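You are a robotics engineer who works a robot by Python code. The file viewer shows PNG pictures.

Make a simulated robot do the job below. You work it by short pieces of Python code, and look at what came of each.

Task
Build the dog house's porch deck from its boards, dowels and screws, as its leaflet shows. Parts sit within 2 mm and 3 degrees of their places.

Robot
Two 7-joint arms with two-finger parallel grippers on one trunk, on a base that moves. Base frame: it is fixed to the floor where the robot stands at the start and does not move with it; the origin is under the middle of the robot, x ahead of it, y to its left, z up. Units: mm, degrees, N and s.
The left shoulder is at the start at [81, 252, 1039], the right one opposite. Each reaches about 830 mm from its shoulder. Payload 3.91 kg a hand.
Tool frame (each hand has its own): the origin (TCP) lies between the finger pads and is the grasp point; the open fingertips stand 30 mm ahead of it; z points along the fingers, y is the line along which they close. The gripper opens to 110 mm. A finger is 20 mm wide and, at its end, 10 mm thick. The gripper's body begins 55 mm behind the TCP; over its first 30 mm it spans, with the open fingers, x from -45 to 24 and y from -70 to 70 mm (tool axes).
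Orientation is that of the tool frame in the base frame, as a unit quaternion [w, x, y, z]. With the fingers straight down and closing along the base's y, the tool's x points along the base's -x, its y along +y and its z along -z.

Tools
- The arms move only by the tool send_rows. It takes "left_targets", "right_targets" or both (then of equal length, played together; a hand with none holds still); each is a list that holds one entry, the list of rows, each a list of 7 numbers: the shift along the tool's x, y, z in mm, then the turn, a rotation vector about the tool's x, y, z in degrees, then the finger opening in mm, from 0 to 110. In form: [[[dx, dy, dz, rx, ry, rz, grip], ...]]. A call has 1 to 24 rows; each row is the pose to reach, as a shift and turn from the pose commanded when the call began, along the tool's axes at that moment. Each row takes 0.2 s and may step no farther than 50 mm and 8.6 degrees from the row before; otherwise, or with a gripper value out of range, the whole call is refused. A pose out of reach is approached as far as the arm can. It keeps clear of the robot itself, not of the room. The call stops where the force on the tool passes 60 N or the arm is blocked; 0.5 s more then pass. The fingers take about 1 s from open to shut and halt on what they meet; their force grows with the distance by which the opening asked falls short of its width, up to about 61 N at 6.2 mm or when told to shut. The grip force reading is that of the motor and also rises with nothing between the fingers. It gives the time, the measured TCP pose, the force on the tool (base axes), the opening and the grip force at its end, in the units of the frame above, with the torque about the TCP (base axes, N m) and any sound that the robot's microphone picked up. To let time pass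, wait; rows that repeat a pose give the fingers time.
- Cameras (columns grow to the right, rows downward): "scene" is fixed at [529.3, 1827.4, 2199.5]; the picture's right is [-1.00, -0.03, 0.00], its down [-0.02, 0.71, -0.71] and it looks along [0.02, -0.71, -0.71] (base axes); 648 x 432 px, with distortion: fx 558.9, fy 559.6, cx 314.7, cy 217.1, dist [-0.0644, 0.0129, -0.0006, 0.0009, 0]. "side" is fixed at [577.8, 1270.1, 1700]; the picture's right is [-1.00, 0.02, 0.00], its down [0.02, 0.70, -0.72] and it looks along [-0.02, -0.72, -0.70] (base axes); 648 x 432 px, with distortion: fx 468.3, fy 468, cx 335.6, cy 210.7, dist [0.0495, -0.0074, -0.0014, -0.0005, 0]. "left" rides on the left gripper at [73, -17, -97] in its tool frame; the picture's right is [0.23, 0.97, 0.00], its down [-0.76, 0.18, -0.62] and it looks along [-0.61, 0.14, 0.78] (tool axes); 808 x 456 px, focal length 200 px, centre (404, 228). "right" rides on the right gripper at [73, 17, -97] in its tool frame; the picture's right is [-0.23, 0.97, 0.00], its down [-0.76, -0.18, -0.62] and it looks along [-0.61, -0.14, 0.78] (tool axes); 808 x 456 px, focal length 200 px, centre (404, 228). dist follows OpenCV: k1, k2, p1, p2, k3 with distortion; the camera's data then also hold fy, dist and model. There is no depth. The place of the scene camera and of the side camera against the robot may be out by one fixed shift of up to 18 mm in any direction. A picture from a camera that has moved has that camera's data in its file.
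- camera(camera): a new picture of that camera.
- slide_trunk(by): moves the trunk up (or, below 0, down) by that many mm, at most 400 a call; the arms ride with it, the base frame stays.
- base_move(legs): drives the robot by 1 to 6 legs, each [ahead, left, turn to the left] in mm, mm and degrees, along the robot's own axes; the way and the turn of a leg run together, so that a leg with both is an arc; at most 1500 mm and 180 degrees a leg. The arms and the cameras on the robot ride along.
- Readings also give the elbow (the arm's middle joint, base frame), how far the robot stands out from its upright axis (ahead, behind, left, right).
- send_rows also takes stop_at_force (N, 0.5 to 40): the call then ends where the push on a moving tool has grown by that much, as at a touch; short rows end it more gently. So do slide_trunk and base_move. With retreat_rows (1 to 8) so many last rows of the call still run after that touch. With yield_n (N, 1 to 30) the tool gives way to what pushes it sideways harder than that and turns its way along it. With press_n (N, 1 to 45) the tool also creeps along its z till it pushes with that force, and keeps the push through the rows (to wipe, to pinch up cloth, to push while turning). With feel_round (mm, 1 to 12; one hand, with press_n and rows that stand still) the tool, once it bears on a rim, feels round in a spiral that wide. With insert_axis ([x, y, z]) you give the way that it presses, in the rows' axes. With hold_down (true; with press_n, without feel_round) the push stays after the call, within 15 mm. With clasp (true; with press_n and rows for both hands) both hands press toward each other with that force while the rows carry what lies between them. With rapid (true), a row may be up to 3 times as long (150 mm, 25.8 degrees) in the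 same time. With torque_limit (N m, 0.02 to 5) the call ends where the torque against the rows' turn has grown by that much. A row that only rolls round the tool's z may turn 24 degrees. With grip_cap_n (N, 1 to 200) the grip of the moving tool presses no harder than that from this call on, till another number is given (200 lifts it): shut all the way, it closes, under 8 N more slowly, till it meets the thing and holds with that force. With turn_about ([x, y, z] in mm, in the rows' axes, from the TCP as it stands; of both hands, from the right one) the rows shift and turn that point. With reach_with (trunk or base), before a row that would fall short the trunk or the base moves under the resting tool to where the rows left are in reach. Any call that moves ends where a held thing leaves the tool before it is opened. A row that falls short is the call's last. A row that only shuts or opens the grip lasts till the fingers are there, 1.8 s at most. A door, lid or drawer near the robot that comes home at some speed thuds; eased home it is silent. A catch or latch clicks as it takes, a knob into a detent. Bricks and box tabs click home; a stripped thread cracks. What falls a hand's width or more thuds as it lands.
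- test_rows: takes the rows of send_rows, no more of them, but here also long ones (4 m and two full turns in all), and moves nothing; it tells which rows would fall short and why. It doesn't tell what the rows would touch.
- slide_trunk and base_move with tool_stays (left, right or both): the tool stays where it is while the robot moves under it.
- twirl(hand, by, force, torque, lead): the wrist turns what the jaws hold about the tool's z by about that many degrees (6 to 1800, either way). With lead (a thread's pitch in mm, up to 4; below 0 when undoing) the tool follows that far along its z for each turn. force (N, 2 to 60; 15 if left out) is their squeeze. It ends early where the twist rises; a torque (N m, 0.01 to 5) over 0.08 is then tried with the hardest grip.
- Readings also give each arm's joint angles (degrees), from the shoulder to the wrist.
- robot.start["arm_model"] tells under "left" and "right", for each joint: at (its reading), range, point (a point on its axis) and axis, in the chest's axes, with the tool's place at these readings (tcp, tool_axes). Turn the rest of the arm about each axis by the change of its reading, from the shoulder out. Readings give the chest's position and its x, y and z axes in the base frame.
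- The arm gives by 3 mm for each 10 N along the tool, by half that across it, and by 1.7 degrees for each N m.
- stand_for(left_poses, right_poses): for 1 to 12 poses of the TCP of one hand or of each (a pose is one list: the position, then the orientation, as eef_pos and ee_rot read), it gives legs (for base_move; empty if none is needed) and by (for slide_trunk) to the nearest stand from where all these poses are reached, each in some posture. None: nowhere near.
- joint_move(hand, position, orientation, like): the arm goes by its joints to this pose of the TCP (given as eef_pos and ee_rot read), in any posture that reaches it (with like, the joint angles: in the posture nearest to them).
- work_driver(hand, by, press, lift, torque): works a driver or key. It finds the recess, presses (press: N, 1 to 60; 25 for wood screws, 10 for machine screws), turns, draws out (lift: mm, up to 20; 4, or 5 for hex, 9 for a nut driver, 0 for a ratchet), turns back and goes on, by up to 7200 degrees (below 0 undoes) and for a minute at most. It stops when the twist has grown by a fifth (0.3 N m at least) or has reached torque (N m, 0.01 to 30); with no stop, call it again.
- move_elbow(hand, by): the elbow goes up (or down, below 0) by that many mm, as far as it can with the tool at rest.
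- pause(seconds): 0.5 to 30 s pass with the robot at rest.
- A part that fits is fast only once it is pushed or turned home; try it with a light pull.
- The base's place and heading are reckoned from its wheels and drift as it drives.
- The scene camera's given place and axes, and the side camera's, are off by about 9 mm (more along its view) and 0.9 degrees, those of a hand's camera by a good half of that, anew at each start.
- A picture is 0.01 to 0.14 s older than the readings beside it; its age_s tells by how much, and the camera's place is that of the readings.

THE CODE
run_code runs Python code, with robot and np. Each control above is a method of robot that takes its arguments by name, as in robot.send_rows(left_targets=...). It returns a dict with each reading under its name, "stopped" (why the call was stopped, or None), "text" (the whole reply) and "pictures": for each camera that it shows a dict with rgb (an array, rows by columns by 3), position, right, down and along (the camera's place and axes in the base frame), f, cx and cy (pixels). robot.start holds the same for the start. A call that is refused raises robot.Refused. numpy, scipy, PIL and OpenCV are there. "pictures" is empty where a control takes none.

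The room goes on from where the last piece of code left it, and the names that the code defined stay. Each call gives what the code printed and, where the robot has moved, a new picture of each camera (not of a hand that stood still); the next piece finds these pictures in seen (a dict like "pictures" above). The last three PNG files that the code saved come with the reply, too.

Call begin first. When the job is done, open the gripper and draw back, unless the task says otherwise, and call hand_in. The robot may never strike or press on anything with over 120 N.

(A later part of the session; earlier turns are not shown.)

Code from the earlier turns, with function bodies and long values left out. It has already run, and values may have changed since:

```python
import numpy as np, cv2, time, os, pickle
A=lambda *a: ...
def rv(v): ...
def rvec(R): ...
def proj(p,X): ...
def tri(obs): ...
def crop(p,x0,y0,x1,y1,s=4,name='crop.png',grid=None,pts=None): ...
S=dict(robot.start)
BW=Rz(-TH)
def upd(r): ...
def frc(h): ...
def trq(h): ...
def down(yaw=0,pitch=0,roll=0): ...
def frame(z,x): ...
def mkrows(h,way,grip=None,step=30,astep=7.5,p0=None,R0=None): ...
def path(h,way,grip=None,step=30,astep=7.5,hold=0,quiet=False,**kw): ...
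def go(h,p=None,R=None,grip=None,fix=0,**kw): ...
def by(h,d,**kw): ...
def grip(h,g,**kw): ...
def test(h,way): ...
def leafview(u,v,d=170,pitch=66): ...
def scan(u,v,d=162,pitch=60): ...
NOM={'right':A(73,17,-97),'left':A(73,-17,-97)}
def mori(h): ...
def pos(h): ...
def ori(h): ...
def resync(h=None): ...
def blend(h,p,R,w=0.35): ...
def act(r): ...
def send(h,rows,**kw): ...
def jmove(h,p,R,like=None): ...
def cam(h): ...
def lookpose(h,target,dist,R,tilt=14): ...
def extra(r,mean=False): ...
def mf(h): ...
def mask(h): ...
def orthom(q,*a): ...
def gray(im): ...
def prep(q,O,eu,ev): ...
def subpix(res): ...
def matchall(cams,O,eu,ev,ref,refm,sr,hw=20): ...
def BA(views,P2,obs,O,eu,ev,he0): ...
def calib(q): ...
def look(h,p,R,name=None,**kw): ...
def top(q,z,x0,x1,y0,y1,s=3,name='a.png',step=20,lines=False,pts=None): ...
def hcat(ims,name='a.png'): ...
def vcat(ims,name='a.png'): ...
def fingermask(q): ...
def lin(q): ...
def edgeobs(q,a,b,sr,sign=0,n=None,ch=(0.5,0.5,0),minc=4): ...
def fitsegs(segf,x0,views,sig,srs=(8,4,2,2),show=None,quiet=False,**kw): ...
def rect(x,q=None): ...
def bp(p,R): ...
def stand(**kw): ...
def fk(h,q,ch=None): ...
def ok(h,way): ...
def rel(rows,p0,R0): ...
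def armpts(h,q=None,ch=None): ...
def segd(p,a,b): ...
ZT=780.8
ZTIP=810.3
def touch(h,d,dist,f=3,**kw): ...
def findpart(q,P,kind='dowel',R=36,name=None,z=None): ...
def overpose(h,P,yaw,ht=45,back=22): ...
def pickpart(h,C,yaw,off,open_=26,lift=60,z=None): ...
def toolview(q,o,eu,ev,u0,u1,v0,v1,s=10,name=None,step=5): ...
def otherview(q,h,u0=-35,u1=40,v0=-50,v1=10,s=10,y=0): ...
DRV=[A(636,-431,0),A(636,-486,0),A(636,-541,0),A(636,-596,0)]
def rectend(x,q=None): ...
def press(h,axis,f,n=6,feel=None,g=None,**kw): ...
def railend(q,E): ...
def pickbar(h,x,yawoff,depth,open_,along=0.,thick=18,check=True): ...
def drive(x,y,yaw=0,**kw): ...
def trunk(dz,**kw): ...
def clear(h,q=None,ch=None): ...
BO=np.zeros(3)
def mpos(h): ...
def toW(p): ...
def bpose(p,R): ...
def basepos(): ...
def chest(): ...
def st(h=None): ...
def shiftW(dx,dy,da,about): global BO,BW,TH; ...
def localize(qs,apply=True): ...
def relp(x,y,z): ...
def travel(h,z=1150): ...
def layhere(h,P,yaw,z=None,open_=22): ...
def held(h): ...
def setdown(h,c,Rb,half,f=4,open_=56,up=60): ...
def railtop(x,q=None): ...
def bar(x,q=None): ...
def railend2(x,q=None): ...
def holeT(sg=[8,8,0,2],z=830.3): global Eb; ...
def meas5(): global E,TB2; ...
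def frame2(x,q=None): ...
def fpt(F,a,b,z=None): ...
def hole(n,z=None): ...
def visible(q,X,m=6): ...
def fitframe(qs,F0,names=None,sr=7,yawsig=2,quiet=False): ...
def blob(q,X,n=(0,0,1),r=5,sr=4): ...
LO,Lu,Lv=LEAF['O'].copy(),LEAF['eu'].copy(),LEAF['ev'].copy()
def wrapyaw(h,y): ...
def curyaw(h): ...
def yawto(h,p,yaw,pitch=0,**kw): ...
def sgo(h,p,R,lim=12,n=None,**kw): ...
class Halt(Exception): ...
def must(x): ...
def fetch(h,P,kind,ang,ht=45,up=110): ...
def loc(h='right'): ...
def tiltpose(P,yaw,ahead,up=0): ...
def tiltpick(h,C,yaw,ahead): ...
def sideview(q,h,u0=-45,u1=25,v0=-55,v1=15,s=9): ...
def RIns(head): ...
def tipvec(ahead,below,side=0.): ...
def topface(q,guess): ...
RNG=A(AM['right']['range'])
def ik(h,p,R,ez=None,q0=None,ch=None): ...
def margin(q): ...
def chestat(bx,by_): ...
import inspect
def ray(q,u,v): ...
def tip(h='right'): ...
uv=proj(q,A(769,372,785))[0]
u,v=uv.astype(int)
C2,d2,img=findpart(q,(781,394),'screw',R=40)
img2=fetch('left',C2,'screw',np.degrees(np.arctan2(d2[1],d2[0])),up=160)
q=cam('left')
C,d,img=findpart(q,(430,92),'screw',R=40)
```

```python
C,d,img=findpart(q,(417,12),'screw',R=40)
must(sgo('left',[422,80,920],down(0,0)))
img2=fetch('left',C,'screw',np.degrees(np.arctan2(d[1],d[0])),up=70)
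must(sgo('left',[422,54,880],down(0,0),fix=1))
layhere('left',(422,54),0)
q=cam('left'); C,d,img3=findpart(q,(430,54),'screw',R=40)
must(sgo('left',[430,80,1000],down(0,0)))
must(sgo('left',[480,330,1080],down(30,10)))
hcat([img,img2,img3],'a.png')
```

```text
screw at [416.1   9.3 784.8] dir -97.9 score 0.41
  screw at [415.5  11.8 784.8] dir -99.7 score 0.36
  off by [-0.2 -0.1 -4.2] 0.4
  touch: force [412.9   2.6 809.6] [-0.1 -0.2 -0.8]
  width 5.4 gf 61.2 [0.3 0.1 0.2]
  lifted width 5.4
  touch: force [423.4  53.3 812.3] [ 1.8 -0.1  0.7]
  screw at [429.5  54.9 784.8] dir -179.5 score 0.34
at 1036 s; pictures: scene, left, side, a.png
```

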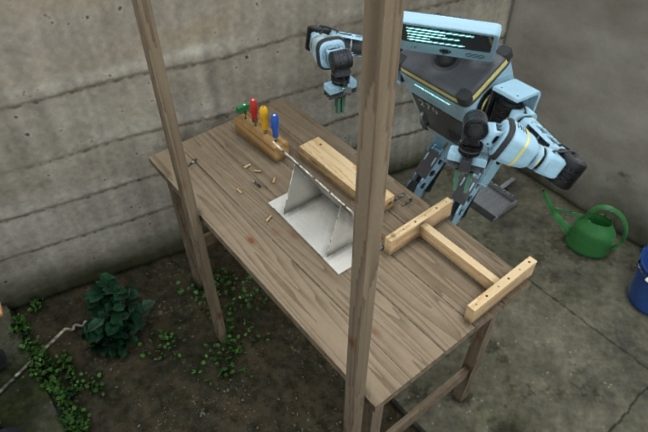

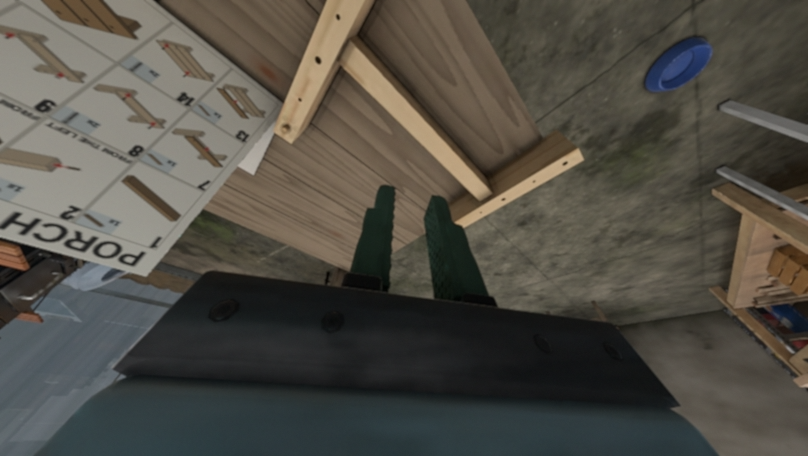

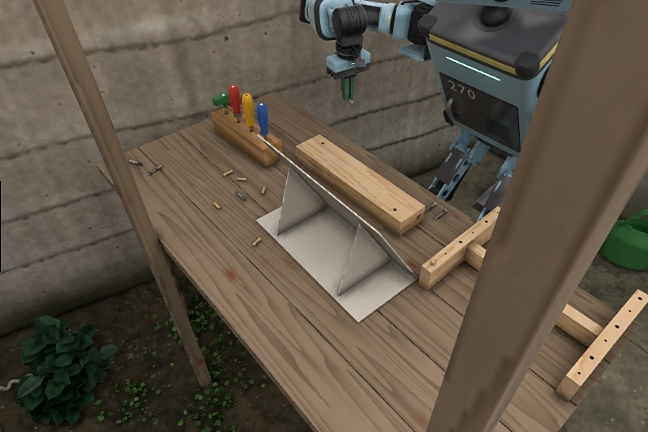

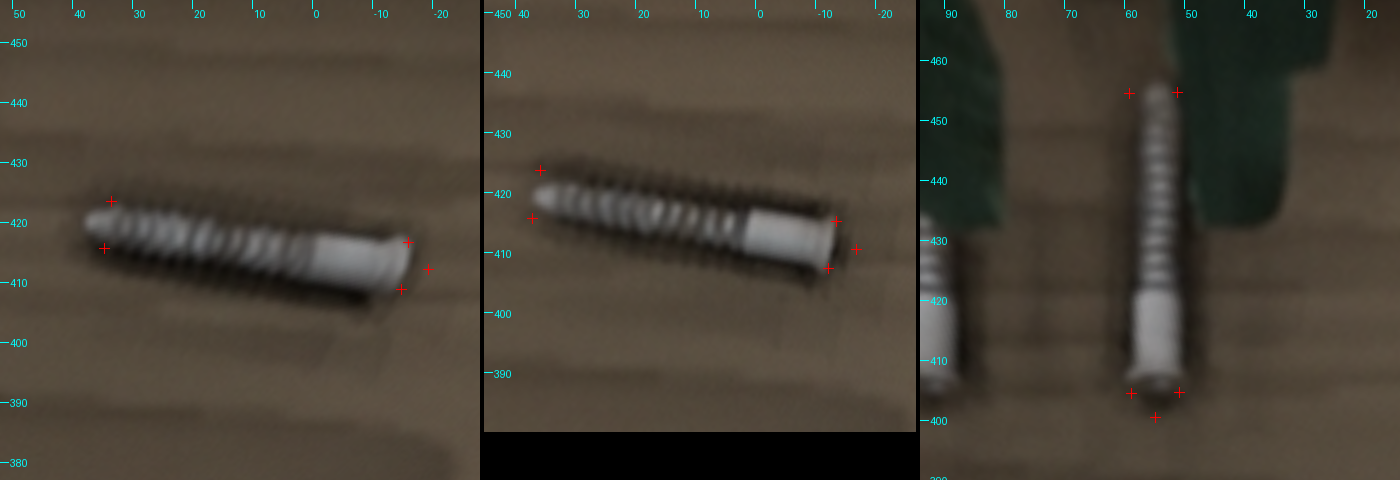

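```python
must(sgo('right',[440,-100,1000],down(-150,0))); loc('right')
must(sgo('right',[428,16,900],down(-180,0),fix=1)); print(clear('right'))
layhere('right',(428,16),-180)
by('right',[0,0,60],quiet=True)
q=cam('right'); img=top(q,ZT+4,380,480,-20,130,6,'a.png',10); st('right')
```

```text
localize: too few 0
{'wall': 385, 'leaf': 193, 'drv': 175, 'post': 513, 'tab': 163}
  touch: force [428.1  14.6 810.5] [0.  0.  1.3]
R p [431.5  11.8 914.4] z [-0.003  0.001 -1.   ] y [ 0.004 -1.    -0.001] w 22.2 F [ 0.1 -0.3  0.1] T [-0.02  0.01 -0.01] j [122   7 -92 109 -88  88 101] elb [ 466. -298. 1112.]
at 1050 s; pictures: scene, right, side, a.png
```

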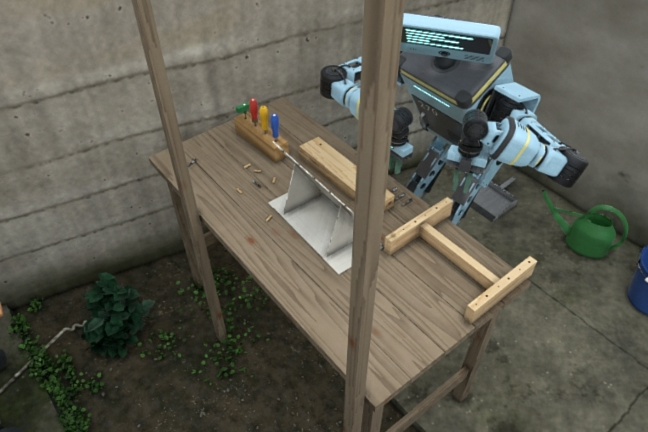

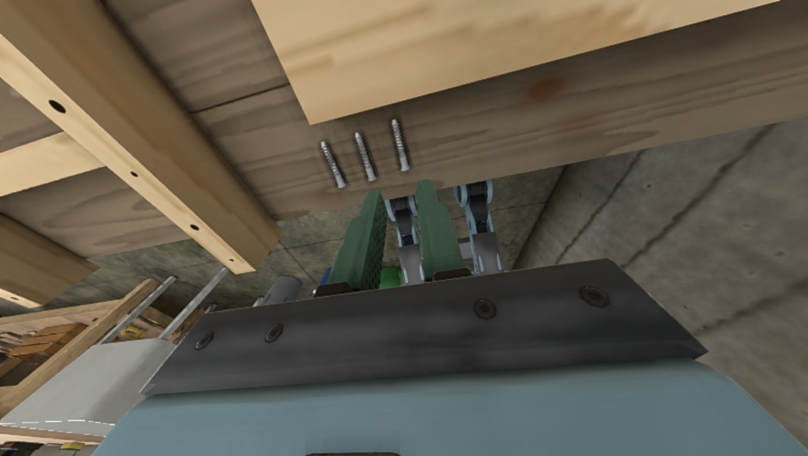

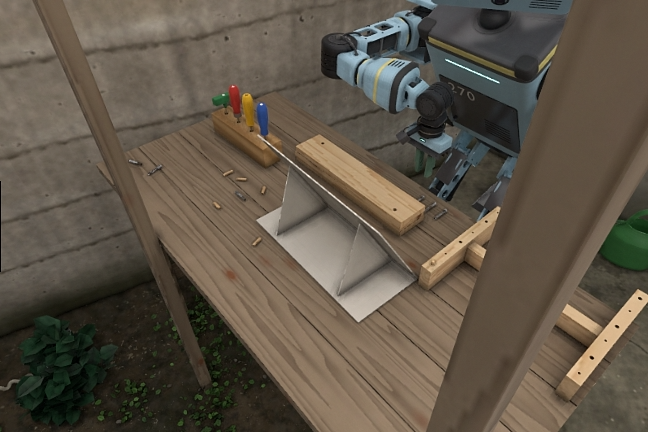

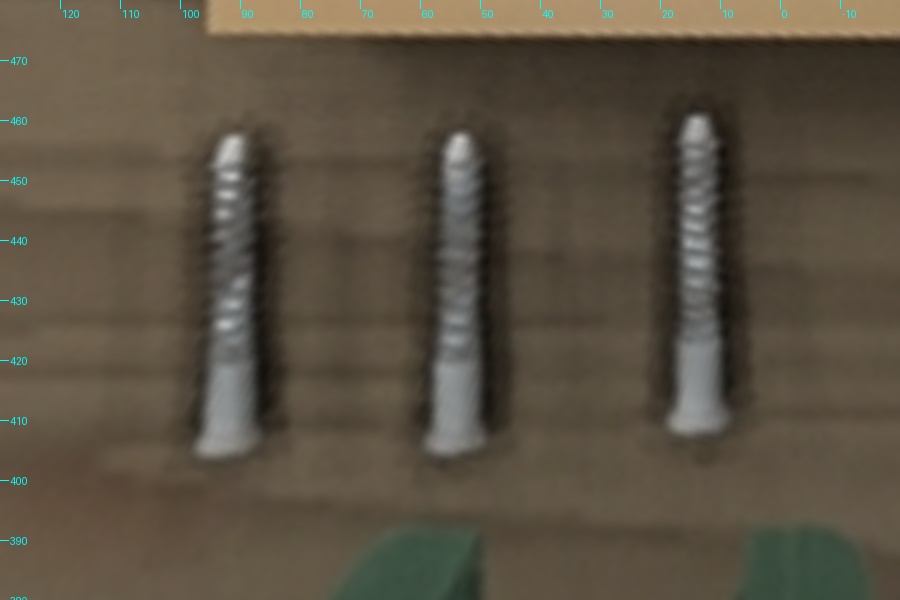

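```python
must(yawto('right',[460,-100,1040],-20,20))
drive(130,-60); loc('right')
must(sgo('right',[700,-340,1060],down(-20,10))); print(clear('right'))
q=cam('right'); top(q,ZT+4,680,1000,-720,-120,2.2,'a.png',20); st()
```

```text
base [131.1 -66.8   0.1] None
  localize n 74 shift [-1.18  0.44 -0.06  0.46] med 0.05
{'wall': 220, 'leaf': 105, 'drv': 128, 'post': 299, 'tab': 293}
L p [ 550.9  301.7 1079.9] z [ 0.145  0.085 -0.986] y [-0.5    0.866  0.001] w 22.4 F [-0.2 -0.2 -0.1] T [0.01 0.   0.  ] j [ 136   70  -78  119  -81  109 -101] elb [ 327.  495. 1151.]
R p [ 699.4 -340.4 1060.2] z [ 0.161 -0.058 -0.985] y [0.342 0.94  0.   ] w 22.2 F [-0.3  0.4  0. ] T [ 0.   -0.03 -0.01] j [ 134   45  -86   91  -89  100 -114] elb [ 448. -525. 1166.]
at 1063 s; pictures: scene, right, left, side, a.png
```

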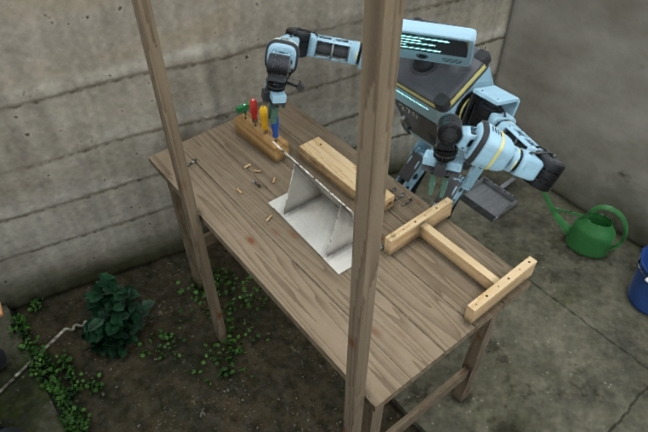

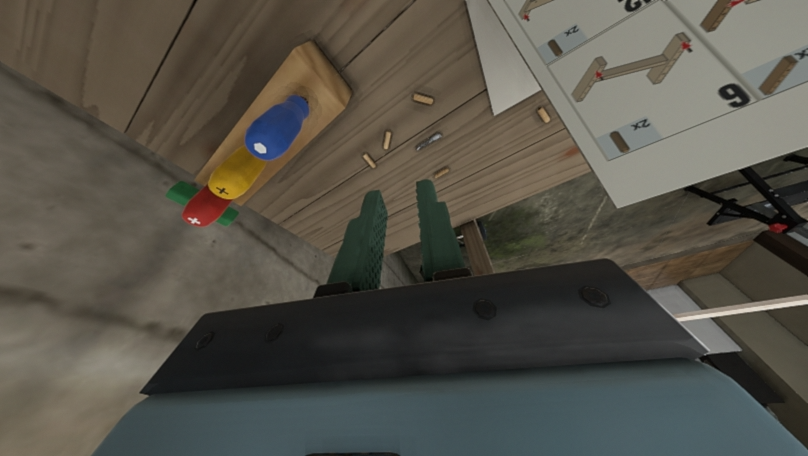

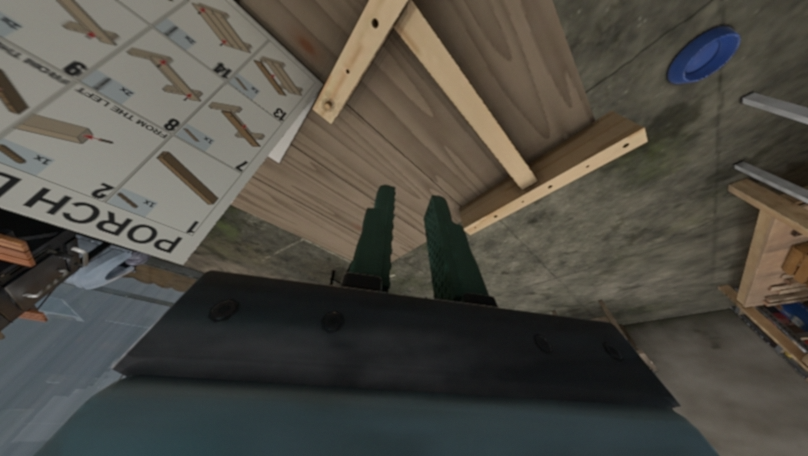

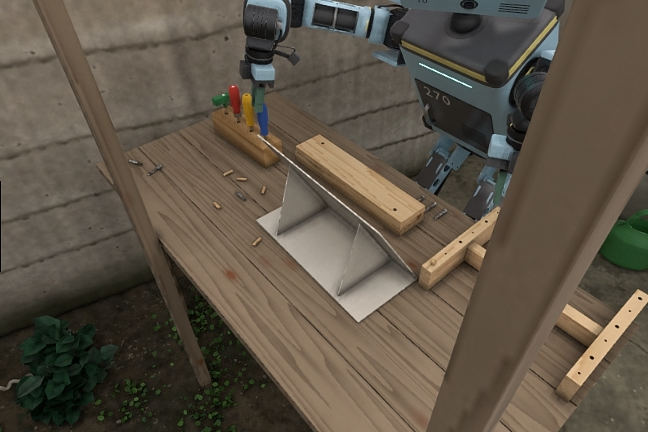

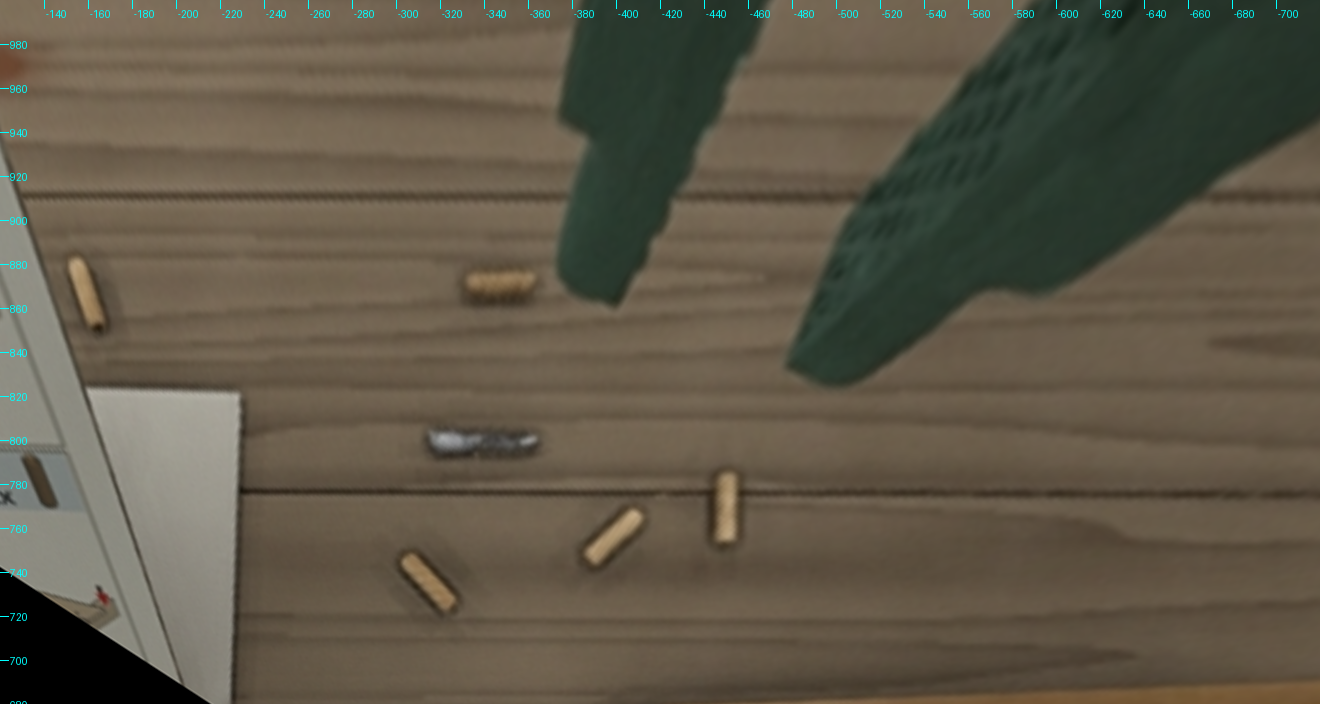

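```python
def handpts(h):
    P=[[x,y,z] for x in(-45,-10,24) for y in np.linspace(-70,70,8) for z in(-55,-85,-120)]
    c=NOM[h]; P+=[[c[0]+dx,c[1]+dy,c[2]+dz] for dx in(-15,20) for dy in(-28,0,28) for dz in(-25,15)]
    P+=[[50*np.cos(a),50*np.sin(a),z] for a in np.arange(12)*np.pi/6 for z in(-150,-200,-250,-300)]
    return A(P)
def hclear(h,p,R):
    X=A(p)+handpts(h)@R.T; u=np.clip((X-LO)@Lu,0,420); v=np.clip((X-LO)@Lv,-8,297)
    d={'leaf':np.linalg.norm(X-LO-np.outer(u,Lu)-np.outer(v,Lv),axis=1).min()}
    d['drv']=min(min(segd(x,D+[0,0,800],D+[0,0,975]) for x in X)-16 for D in DRV)
    return {k:int(v) for k,v in d.items()}
def hyp(h,p,R,ch=None,q0=None):
    qj,e=ik(h,A(p),R,ch=ch,q0=q0); c=clear(h,qj,ch); return dict(err=round(e,1),marg=int(margin(qj)),hand=hclear(h,p,R),arm=min(c.items(),key=lambda kv:kv[1] if kv[0]!='tab' else 1e9),j=qj.round().astype(int).tolist())
PARTS={'A':(736,-314,40),'B':(757,-398,-45),'C':(769,-450,0),'S':(799,-340,90)}
for n,(x,y,a) in PARTS.items():
    for aa in (a,a+180):
        yaw=wrapyaw('right',aa+180)
        p,R=overpose('right',A(x,y,ZT),yaw,45)
        print(n,aa,'yaw',yaw,'pick',hclear('right',[x,y,ZTIP],R),'over',hclear('right',p,R))
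print(DRV)
```

```text
A 40 yaw -140 pick {'leaf': 20, 'drv': 88} over {'leaf': 44, 'drv': 47}
A 220 yaw 40 pick {'leaf': 12, 'drv': 44} over {'leaf': 7, 'drv': 86}
B -45 yaw -225 pick {'leaf': 105, 'drv': 26} over {'leaf': 54, 'drv': 32}
B 135 yaw -45 pick {'leaf': 76, 'drv': 38} over {'leaf': 112, 'drv': 65}
C 0 yaw -180 pick {'leaf': 155, 'drv': 69} over {'leaf': 145, 'drv': 28}
C 180 yaw 0 pick {'leaf': 157, 'drv': 24} over {'leaf': 168, 'drv': 68}
S 90 yaw -90 pick {'leaf': 67, 'drv': 87} over {'leaf': 72, 'drv': 68}
S 270 yaw -270 pick {'leaf': 67, 'drv': 98} over {'leaf': 25, 'drv': 117}
[array([ 636., -431.,    0.]), array([ 636., -486.,    0.]), array([ 636., -541.,    0.]), array([ 636., -596.,    0.])]
at 1063 s; pictures: none, as the robot has not moved
```

```python
def stage(n,kind,ang,slot,xs=None):
    h='right'; x,y=PARTS[n][:2]; yaw=wrapyaw(h,ang+180); p,R=overpose(h,A(x,y,ZT),yaw,45)
    if pos(h)[0]<600:
        must(sgo(h,[pos(h)[0]+20,pos(h)[1]-40,990],ori(h))); must(yawto(h,[540,-270,1040],yaw))
    must(yawto(h,[min(p[0],720),min(p[1],-350),1040],yaw)); must(sgo(h,[p[0],min(p[1],-350),1020],R))
    img=fetch(h,(x,y),kind,ang,up=70)
    must(sgo(h,[x,min(y,-350),940],ori(h))); must(sgo(h,[x,min(y,-350),1030],ori(h)))
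    must(sgo(h,[560,-300,1030],ori(h)))
    yl=0 if (kind!='dowel' or yaw>-100) else -180; xs=xs or (424 if kind=='dowel' else 422)
    must(yawto(h,[xs+15,slot-20,960],yl)); must(sgo(h,[xs,slot,880],down(yl),fix=1))
    layhere(h,(xs,slot),yl); q=cam(h); C,d,img2=findpart(q,(xs+(0 if kind=='dowel' else 8),slot),kind,R=30)
    STAGED.append((kind,C)); return hcat([img,img2],'a.png')
STAGED=[('screw',A(430,92,785)),('screw',A(430,54,785)),('screw',A(433,14,785))]
stage('B','dowel',135,-24)
```

```text
near [ 782. -435.  856.] {'drv': 3}
  dowel at [ 755.6 -398.4  784.8] dir 133.4 score 0.77
  [the right forearm leant on something, up to 10 N]
  [the right forearm leant on something, up to 11 N]
  touch: the right forearm leant on something, up to 48 N | hardest press of base, trunk or arm so far: 47 N [ 759.2 -397.2  816.7] [ 0.5  0.1 -0.5]
  [the right forearm leant on something, up to 49 N | hardest press of base, trunk or arm so far: 49 N]
  width 0.0 gf 44.7 [ 0.6 -1.3 11.4]
  [the right forearm leant on something, up to 20 N | hardest press of base, trunk or arm so far: 49 N]
  off by [-2.3 -1.1 -8.1] 1.3
  lifted width 0.0
Traceback (most recent call last):
  File "code121", line 14, in <module>
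    stage('B','dowel',135,-24)
    ~~~~~^^^^^^^^^^^^^^^^^^^^^
  File "code121", line 6, in stage
    img=fetch(h,(x,y),kind,ang,up=70)
  File "code92", line 37, in fetch
    pickpart(h,C,a+180,0 if kind=='dowel' else -8,lift=up); must(3.5<S[h+'_width']<8.5)
                                                            ~~~~^^^^^^^^^^^^^^^^^^^^^^^
  File "code92", line 29, in must
    if not x: raise Halt()
              ^^^^^^^^^^^^
Halt
at 1076 s; hardest press of base, trunk or arm so far: 49 N; pictures: scene, right, side
```

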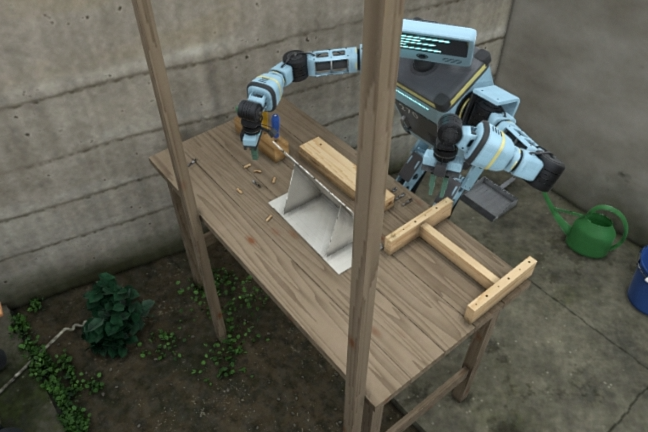

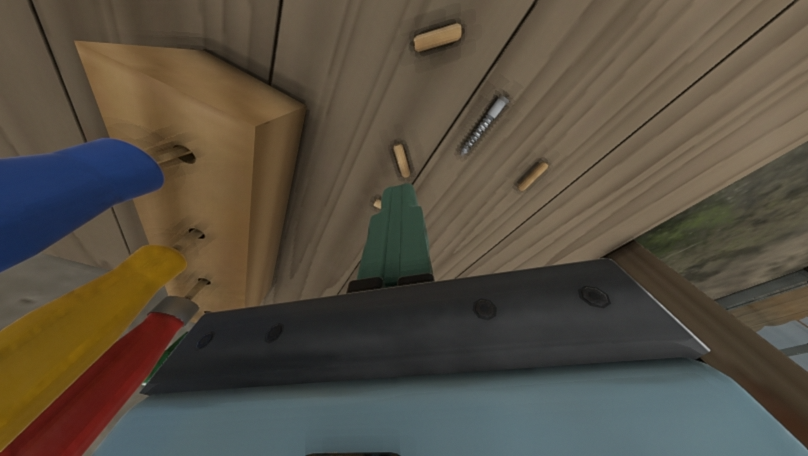

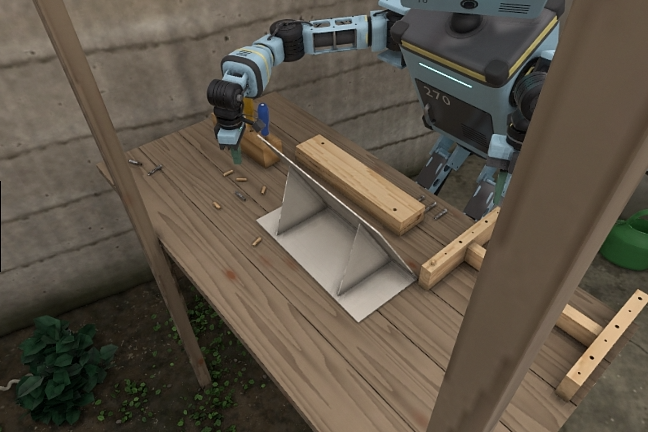

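```python
resync('right'); st('right'); print(clear('right'))
by('right',[0,0,120],step=20,quiet=True,grip=44); print(clear('right'))
must(sgo('right',[700,-340,1060],down(-20,10)))
q2=cam('right'); 
hcat([crop(q,150,20,500,260,2,None),crop(q2,150,20,500,260,2,None)],'a.png')
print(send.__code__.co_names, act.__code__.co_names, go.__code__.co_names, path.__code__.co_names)
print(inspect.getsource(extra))
```

```text
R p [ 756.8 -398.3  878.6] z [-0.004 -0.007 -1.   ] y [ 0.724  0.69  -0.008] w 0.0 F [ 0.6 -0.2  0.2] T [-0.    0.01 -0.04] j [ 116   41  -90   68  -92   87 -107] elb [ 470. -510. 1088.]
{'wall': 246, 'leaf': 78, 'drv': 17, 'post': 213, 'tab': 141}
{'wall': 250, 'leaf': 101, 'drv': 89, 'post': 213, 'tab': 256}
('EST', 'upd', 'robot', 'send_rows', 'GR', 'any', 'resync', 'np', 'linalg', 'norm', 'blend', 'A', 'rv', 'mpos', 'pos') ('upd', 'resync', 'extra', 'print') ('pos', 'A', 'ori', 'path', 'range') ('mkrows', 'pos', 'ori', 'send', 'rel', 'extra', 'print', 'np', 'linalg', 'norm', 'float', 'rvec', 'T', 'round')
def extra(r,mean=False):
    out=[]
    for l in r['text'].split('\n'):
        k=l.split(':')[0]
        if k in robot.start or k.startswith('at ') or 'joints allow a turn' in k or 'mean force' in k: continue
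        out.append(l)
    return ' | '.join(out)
at 1079 s; hardest press of base, trunk or arm so far: 49 N; pictures: scene, right, side, a.png
```

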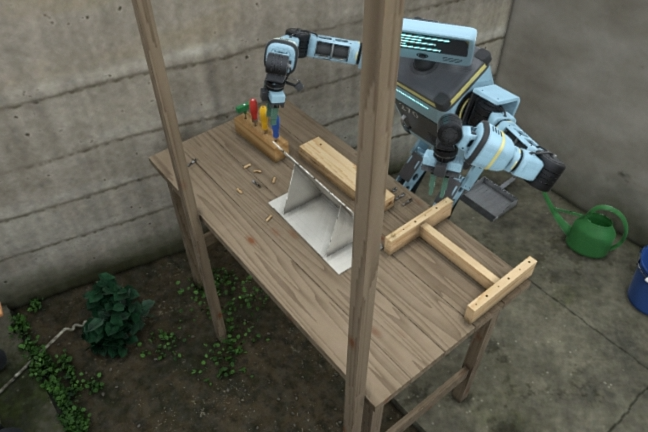

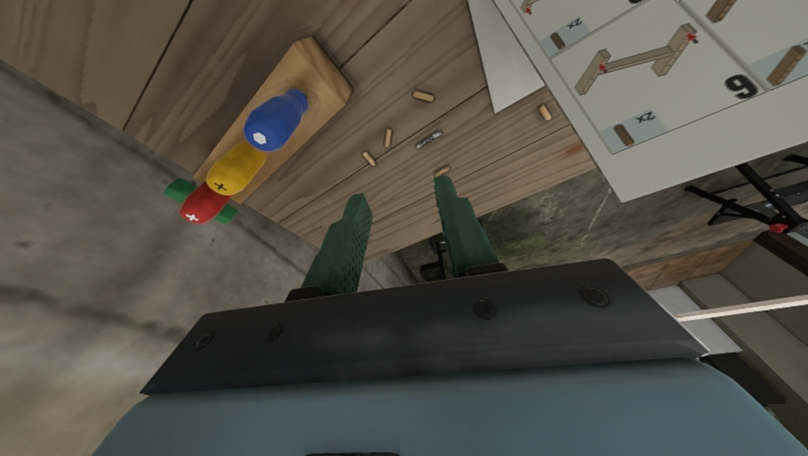

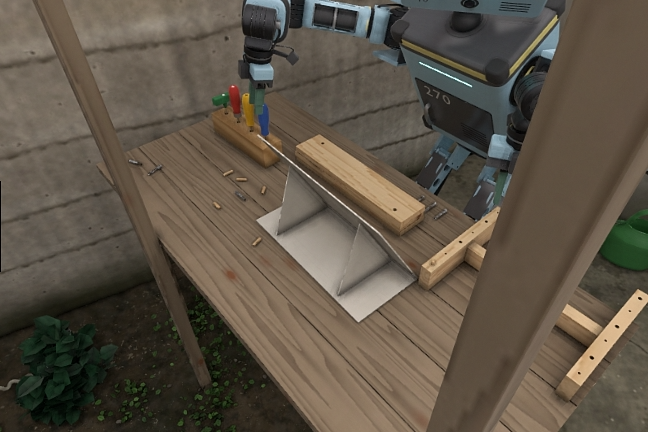

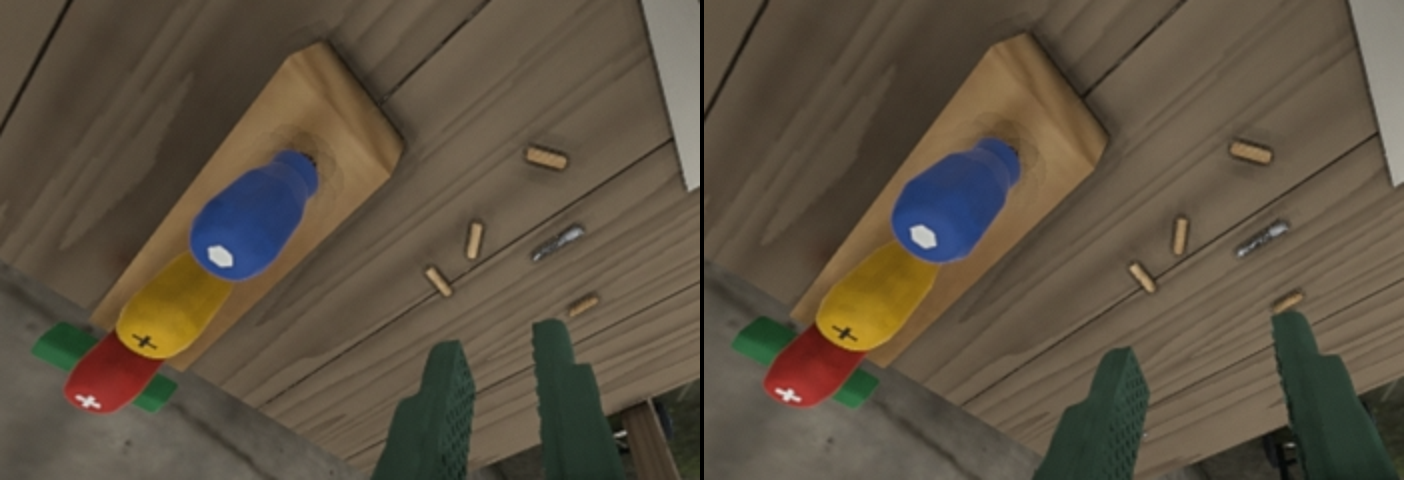

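```python
if '_send0' not in globals(): _send0=send; _path0=path
IGN=set(); LIM=[14]
def send(h,rows,**kw):
    r=_send0(h,rows,**kw)
    if 'leant' in r['text'] or 'bump' in r['text']: print('  CONTACT',extra(r)[:300]); raise Halt()
    return r
def path(h,way,*a,**kw):
    p,R=way[-1]; p=pos(h) if p is None else A(p); R=ori(h) if R is None else R
    if np.linalg.norm(rvec(ori(h).T@R))<60:
        qj,e=ik(h,p,R); c0=clear(h); c=clear(h,qj)
        for k in c:
            if k not in IGN and k!='tab' and c[k]<LIM[0] and c[k]<c0[k]: print('  GUARD',k,c0[k],'->',c[k],'at',p.round()); raise Halt()
    return _path0(h,way,*a,**kw)
print(S['trunk travel left (down, up)'])
must(sgo('right',[620,-340,1080],down(-20,10)))
trunk(130); st(); print(S['trunk travel left (down, up)'])
for n,yaw in (('A',-140),('B',-45),('C',-180),('S',-90)):
    x,y,_=PARTS[n]; print(n,hyp('right',[x,y,ZTIP],down(yaw)))
```

```text
[-369.0, 146.0]
  [hardest press of base, trunk or arm so far: 49 N]
  chest [ 126.  -62. 1249.] bow 11.2 None
L p [ 551.5  300.8 1208.6] z [ 0.145  0.079 -0.986] y [-0.497  0.868 -0.003] w 22.4 F [ 0.5 -0.6  0.4] T [-0.01 -0.03  0.01] j [  98   62  -59  110  -92  115 -105] elb [ 321.  472. 1248.]
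R p [ 620.1 -340.  1208.4] z [ 0.167 -0.054 -0.984] y [0.343 0.939 0.007] w 44.1 F [ 0.6 -0.1 -0.8] T [ 0.01  0.03 -0.01] j [ 104   46  -69   98  -94  110 -111] elb [ 395. -532. 1271.]
[-499.0, 16.0]
A {'err': np.float64(0.0), 'marg': 22, 'hand': {'leaf': 20, 'drv': 88}, 'arm': ('leaf', 20), 'j': [76, 11, -75, 24, -109, 71, -27]}
B {'err': np.float64(9.2), 'marg': 8, 'hand': {'leaf': 76, 'drv': 38}, 'arm': ('drv', -6), 'j': [78, 12, -76, 11, -104, 66, -137]}
C {'err': np.float64(19.1), 'marg': 8, 'hand': {'leaf': 155, 'drv': 69}, 'arm': ('drv', -20), 'j': [77, 16, -70, 11, -108, 63, -6]}
S {'err': np.float64(26.6), 'marg': 8, 'hand': {'leaf': 67, 'drv': 87}, 'arm': ('drv', 34), 'j': [78, 7, -72, 11, -110, 61, -86]}
at 1083 s; hardest press of base, trunk or arm so far: 49 N; pictures: scene, right, left, side
```

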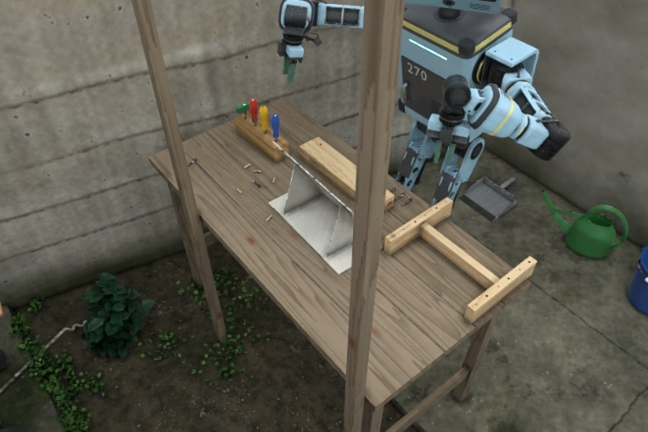

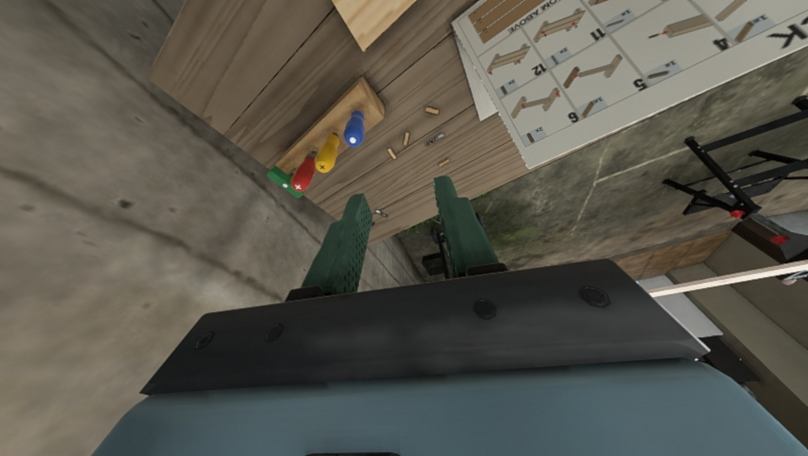

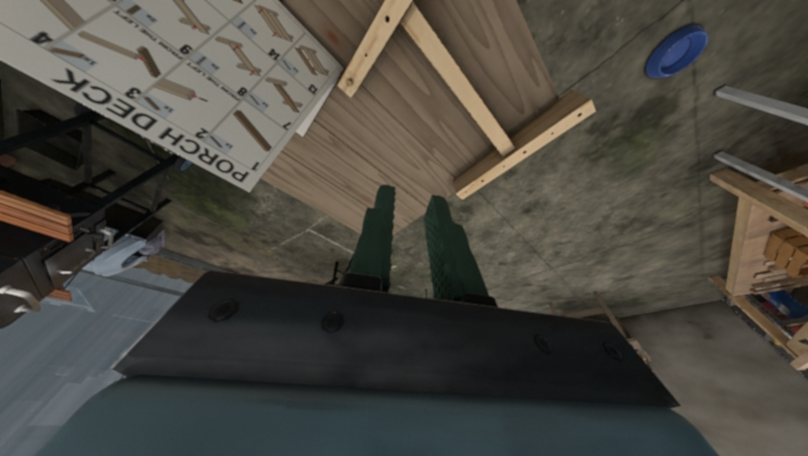

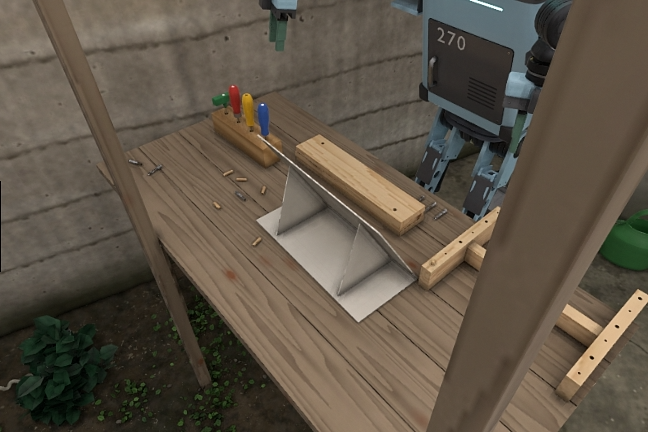

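```python
PARTS.update(D=(870,-346,90),E=(867,-159,18),T=(932,-607,-165),U=(960,-680,-68))
def best(n,yaw,bx,by_,pitch=0,z=None,ezs=(1130,1200,1270)):
    x,y,_=PARTS[n]; ch=chestat(bx,by_); o=[]
    for ez in ezs:
        qj,e=ik('right',A(x,y,ZTIP if z is None else z),down(yaw,pitch),ez=ez,ch=ch); c=clear('right',qj,ch); c.pop('tab',None); k=min(c,key=c.get)
        o.append('%d:%s%d e%.0f m%d'%(fk('right',qj,ch)[2][3][2],k[0],c[k],e,margin(qj)))
    return ' | '.join(o)
for bx,by_ in ((240,-60),(300,-60),(300,20),(300,-130)):
    print(bx,by_)
    for n,yaw in (('A',-140),('B',-45),('C',-180),('C',0),('S',-90),('D',-90),('E',-162)): print('  ',n,yaw,best(n,yaw,bx,by_))
```

```text
240 -60
   A -140 1129:d6 e0 m48 | 1199:l20 e0 m18 | 1269:l20 e0 m-25
   B -45 1129:d-8 e0 m48 | 1199:d15 e0 m16 | 1255:d34 e0 m-34
   C -180 1129:d-3 e0 m49 | 1199:d23 e0 m10 | 1238:d36 e0 m-34
   C 0 1129:d-3 e0 m10 | 1199:d14 e0 m7 | 1238:d14 e0 m-34
   S -90 1129:d19 e0 m49 | 1199:l50 e0 m4 | 1227:l42 e0 m-33
   D -90 1119:l44 e9 m8 | 1127:l45 e9 m4 | 1138:l44 e10 m-24
   E -162 1120:l-52 e16 m8 | 1123:l-52 e16 m10 | 1132:l-51 e16 m-27
300 -60
   A -140 1129:d2 e0 m47 | 1199:l20 e0 m20 | 1269:l20 e0 m-9
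   B -45 1129:d-3 e0 m48 | 1199:d19 e0 m21 | 1269:d36 e0 m-15
   C -180 1129:d-2 e0 m48 | 1199:d23 e0 m21 | 1269:d44 e0 m-24
   C 0 1129:d-2 e0 m20 | 1199:d14 e0 m21 | 1269:d14 e0 m-24
   S -90 1129:d18 e0 m48 | 1199:l50 e0 m18 | 1269:l44 e0 m-30
   D -90 1129:d42 e0 m47 | 1199:l64 e0 m-3 | 1216:l49 e1 m-32
   E -162 1129:l-52 e0 m28 | 1194:l-49 e0 m-33 | 1198:l-49 e1 m-33
300 20
   A -140 1129:d8 e0 m48 | 1199:l20 e0 m21 | 1269:l20 e0 m-12
   B -45 1129:d-9 e0 m48 | 1199:d15 e0 m21 | 1269:d37 e0 m-24
   C -180 1129:d-2 e0 m48 | 1199:d23 e0 m19 | 1258:d42 e0 m-36
   C 0 1130:d-2 e0 m6 | 1199:d14 e0 m5 | 1258:d14 e0 m-36
   S -90 1129:d19 e0 m48 | 1199:l50 e0 m18 | 1263:l39 e0 m-34
   D -90 1129:d52 e0 m41 | 1199:l43 e0 m-23 | 1204:l38 e1 m-32
   E -162 1129:l-52 e0 m39 | 1199:l-45 e0 m-3 | 1216:l-43 e1 m-32
300 -130
   A -140 1129:d3 e0 m45 | 1199:l20 e0 m19 | 1269:l20 e0 m-8
   B -45 1129:d1 e0 m48 | 1199:d25 e0 m20 | 1269:d37 e0 m-12
   C -180 1129:d5 e0 m48 | 1199:d27 e0 m20 | 1269:d46 e0 m-17
   C 0 1129:d5 e0 m31 | 1199:d14 e0 m20 | 1269:d14 e0 m-17
   S -90 1129:d24 e0 m48 | 1199:l50 e0 m17 | 1269:l47 e0 m-29
   D -90 1129:d44 e0 m43 | 1199:l72 e0 m-3 | 1217:l57 e1 m-32
   E -162 1129:l-54 e0 m9 | 1154:l-59 e2 m-37 | 1164:l-60 e3 m-36
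at 1083 s; hardest press of base, trunk or arm so far: 49 N; pictures: none, as the robot has not moved
```

```python
must(sgo('right',relp(420,-260,1210),down(-30,10)))
must(sgo('left',relp(380,330,1210),down(30,10)))
print(clear('left'),clear('right'))
drive(290,-100); loc('right'); print(clear('left'),clear('right')); st()
b=basepos()
for n,yaw in (('C',-180),('B',-225)):
    x,y,_=PARTS[n]; p,R=tiltpose((x,y),yaw,17.5); 
    for ez in (1130,1200):
        qj,e=ik('right',p,R,ez=ez); print(n,ez,qj.round(),round(e,1),int(margin(qj)),clear('right',qj))
print(RNG)
```

```text
{'wall': 848, 'leaf': 327, 'drv': 687, 'post': 569, 'tab': 424} {'wall': 173, 'leaf': 296, 'drv': 291, 'post': 440, 'tab': 447}
  [hardest press of base, trunk or arm so far: 49 N]
  base [ 286.3 -100.3    0.2] None
  localize: too few 2
{'wall': 854, 'leaf': 232, 'drv': 637, 'post': 451, 'tab': 408} {'wall': 181, 'leaf': 237, 'drv': 257, 'post': 279, 'tab': 412}
L p [ 668.   232.6 1209.6] z [ 0.156  0.096 -0.983] y [-0.501  0.865  0.005] w 22.4 F [-0.6 -0.2  0.9] T [ 0.03 -0.04 -0.01] j [108  64 -69 120 -84 111 -94] elb [ 470.  445. 1276.]
R p [ 710.6 -358.3 1214.6] z [ 0.149 -0.087 -0.985] y [ 0.495  0.869 -0.002] w 44.1 F [ 0.1 -0.2  1.1] T [-0.01 -0.01 -0.02] j [114  52 -77 112 -84 108 -89] elb [ 531. -587. 1301.]
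C 1130 [  84.   10. -176.   17.   -6.   86.   -8.] 0.8 -28 {'wall': 367, 'leaf': 134, 'drv': 32, 'post': 109, 'tab': 49}
C 1200 [  88.   10. -178.   24.   -5.   81.   -8.] 2.6 -30 {'wall': 367, 'leaf': 134, 'drv': 47, 'post': 111, 'tab': 51}
B 1130 [  79.   35. -102.   48.  -61.   77. -310.] 0.0 -138 {'wall': 265, 'leaf': 173, 'drv': 16, 'post': 160, 'tab': 48}
B 1200 [  98.   15. -178.   48.   15.   66. -338.] 0.0 -166 {'wall': 361, 'leaf': 164, 'drv': 63, 'post': 160, 'tab': 48}
[[ -66.  170.]
 [ -23.  147.]
 [-147.  147.]
 [   2.  144.]
 [-164.  164.]
 [-115.  115.]
 [-172.  172.]]
at 1088 s; hardest press of base, trunk or arm so far: 49 N; pictures: scene, right, left, side
```

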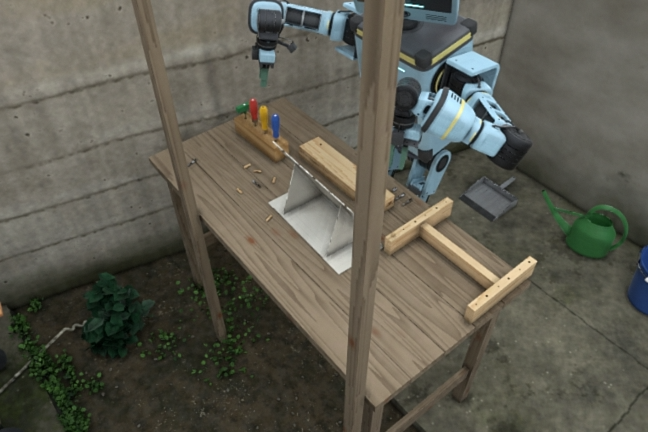

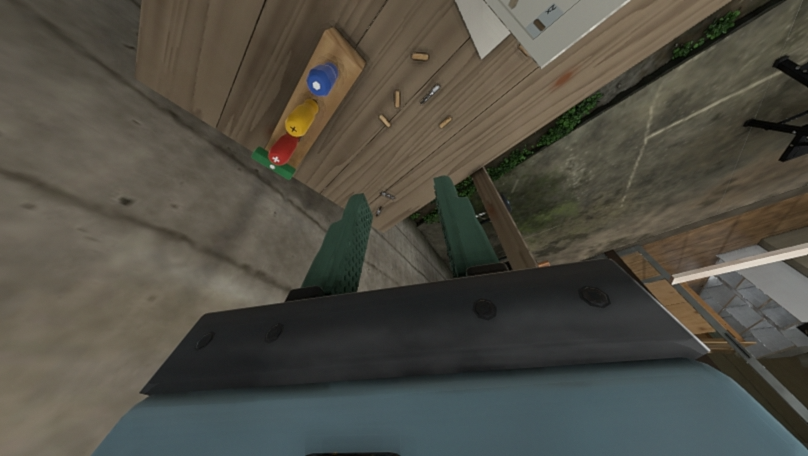

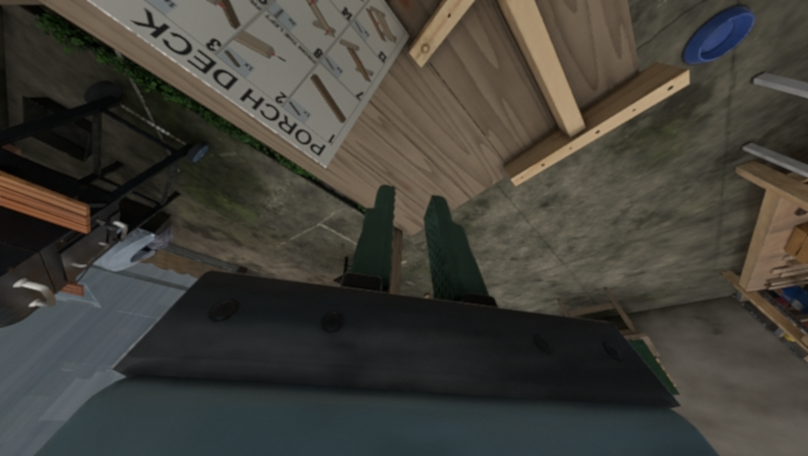

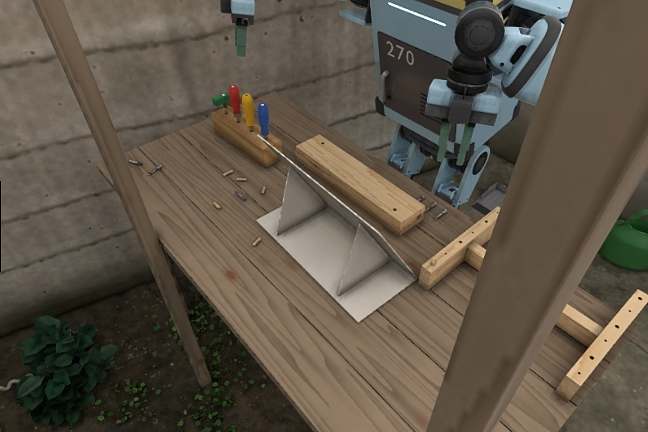

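```python
loc('left')
def elbz(h): return (BW@A(S[h+'_elbow'])+BO)[2]
def lower(h,p,R,want=26,stp=45,key='drv',**kw):
    "go in short steps, raising the elbow where the arm would come close"
    p=A(p); p0,R0=pos(h),ori(h); w=rvec(R0.T@R); n=max(1,int(np.ceil(max(np.linalg.norm(p-p0)/stp,np.linalg.norm(w)/25))))
    for i in range(1,n+1):
        pi,Ri=p0+(p-p0)*i/n,R0@rv(w*i/n)
        for k in range(3):
            qj,e=ik(h,pi,Ri); c=clear(h,qj)
            if c[key]>=want: break
            z0=elbz(h); act(robot.move_elbow(hand=h,by=25.)); print('  elbow',z0.round(),'->',elbz(h).round(),'pred',c[key])
            if elbz(h)<z0+5: break
        r=go(h,pi,Ri,quiet=True,**(kw if i==n else {}))
        if r['stopped'] or r['err']>12: print('  stopped',extra(r)[:200]); raise Halt()
    print('  at',pos(h).round(),'elb',elbz(h).round(),'j',np.round(S[h+'_joint angles']).astype(int),{k:v for k,v in clear(h).items() if v<60})
h='right'; x,y,_=PARTS['B']; p,R=overpose(h,A(x,y,ZT),-45,45)
must(sgo(h,[p[0],p[1],1050],R)); st(h)
lower(h,p,R,fix=1)
q=cam(h); C,d,img=findpart(q,(x,y),'dowel'); img.save('a.png')
print(hyp(h,[C[0],C[1],ZTIP],R))
```

```text
localize n 39 shift [ 0.93 -0.17  0.11  0.72] med 0.04
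R p [ 781.7 -435.8 1049.6] z [ 0.  0. -1.] y [0.709 0.706 0.   ] w 44.1 F [-0.5 -0.2  0.4] T [-0.03 -0.    0.03] j [ 99  56 -89  94 -91  90 -96] elb [ 524. -605. 1241.]
  [hardest press of base, trunk or arm so far: 49 N]
  at [ 782. -435.  855.] elb 1164.0 j [  81   49  -95   82 -101   69  -99] {'drv': 40}
  dowel at [ 757.3 -397.1  784.8] dir 136.2 score 0.77
{'err': np.float64(0.0), 'marg': 49, 'hand': {'leaf': 75, 'drv': 38}, 'arm': ('drv', 3), 'j': [77, 46, -97, 85, -106, 65, -91]}
at 1096 s; hardest press of base, trunk or arm so far: 49 N; pictures: scene, right, side, a.png
```

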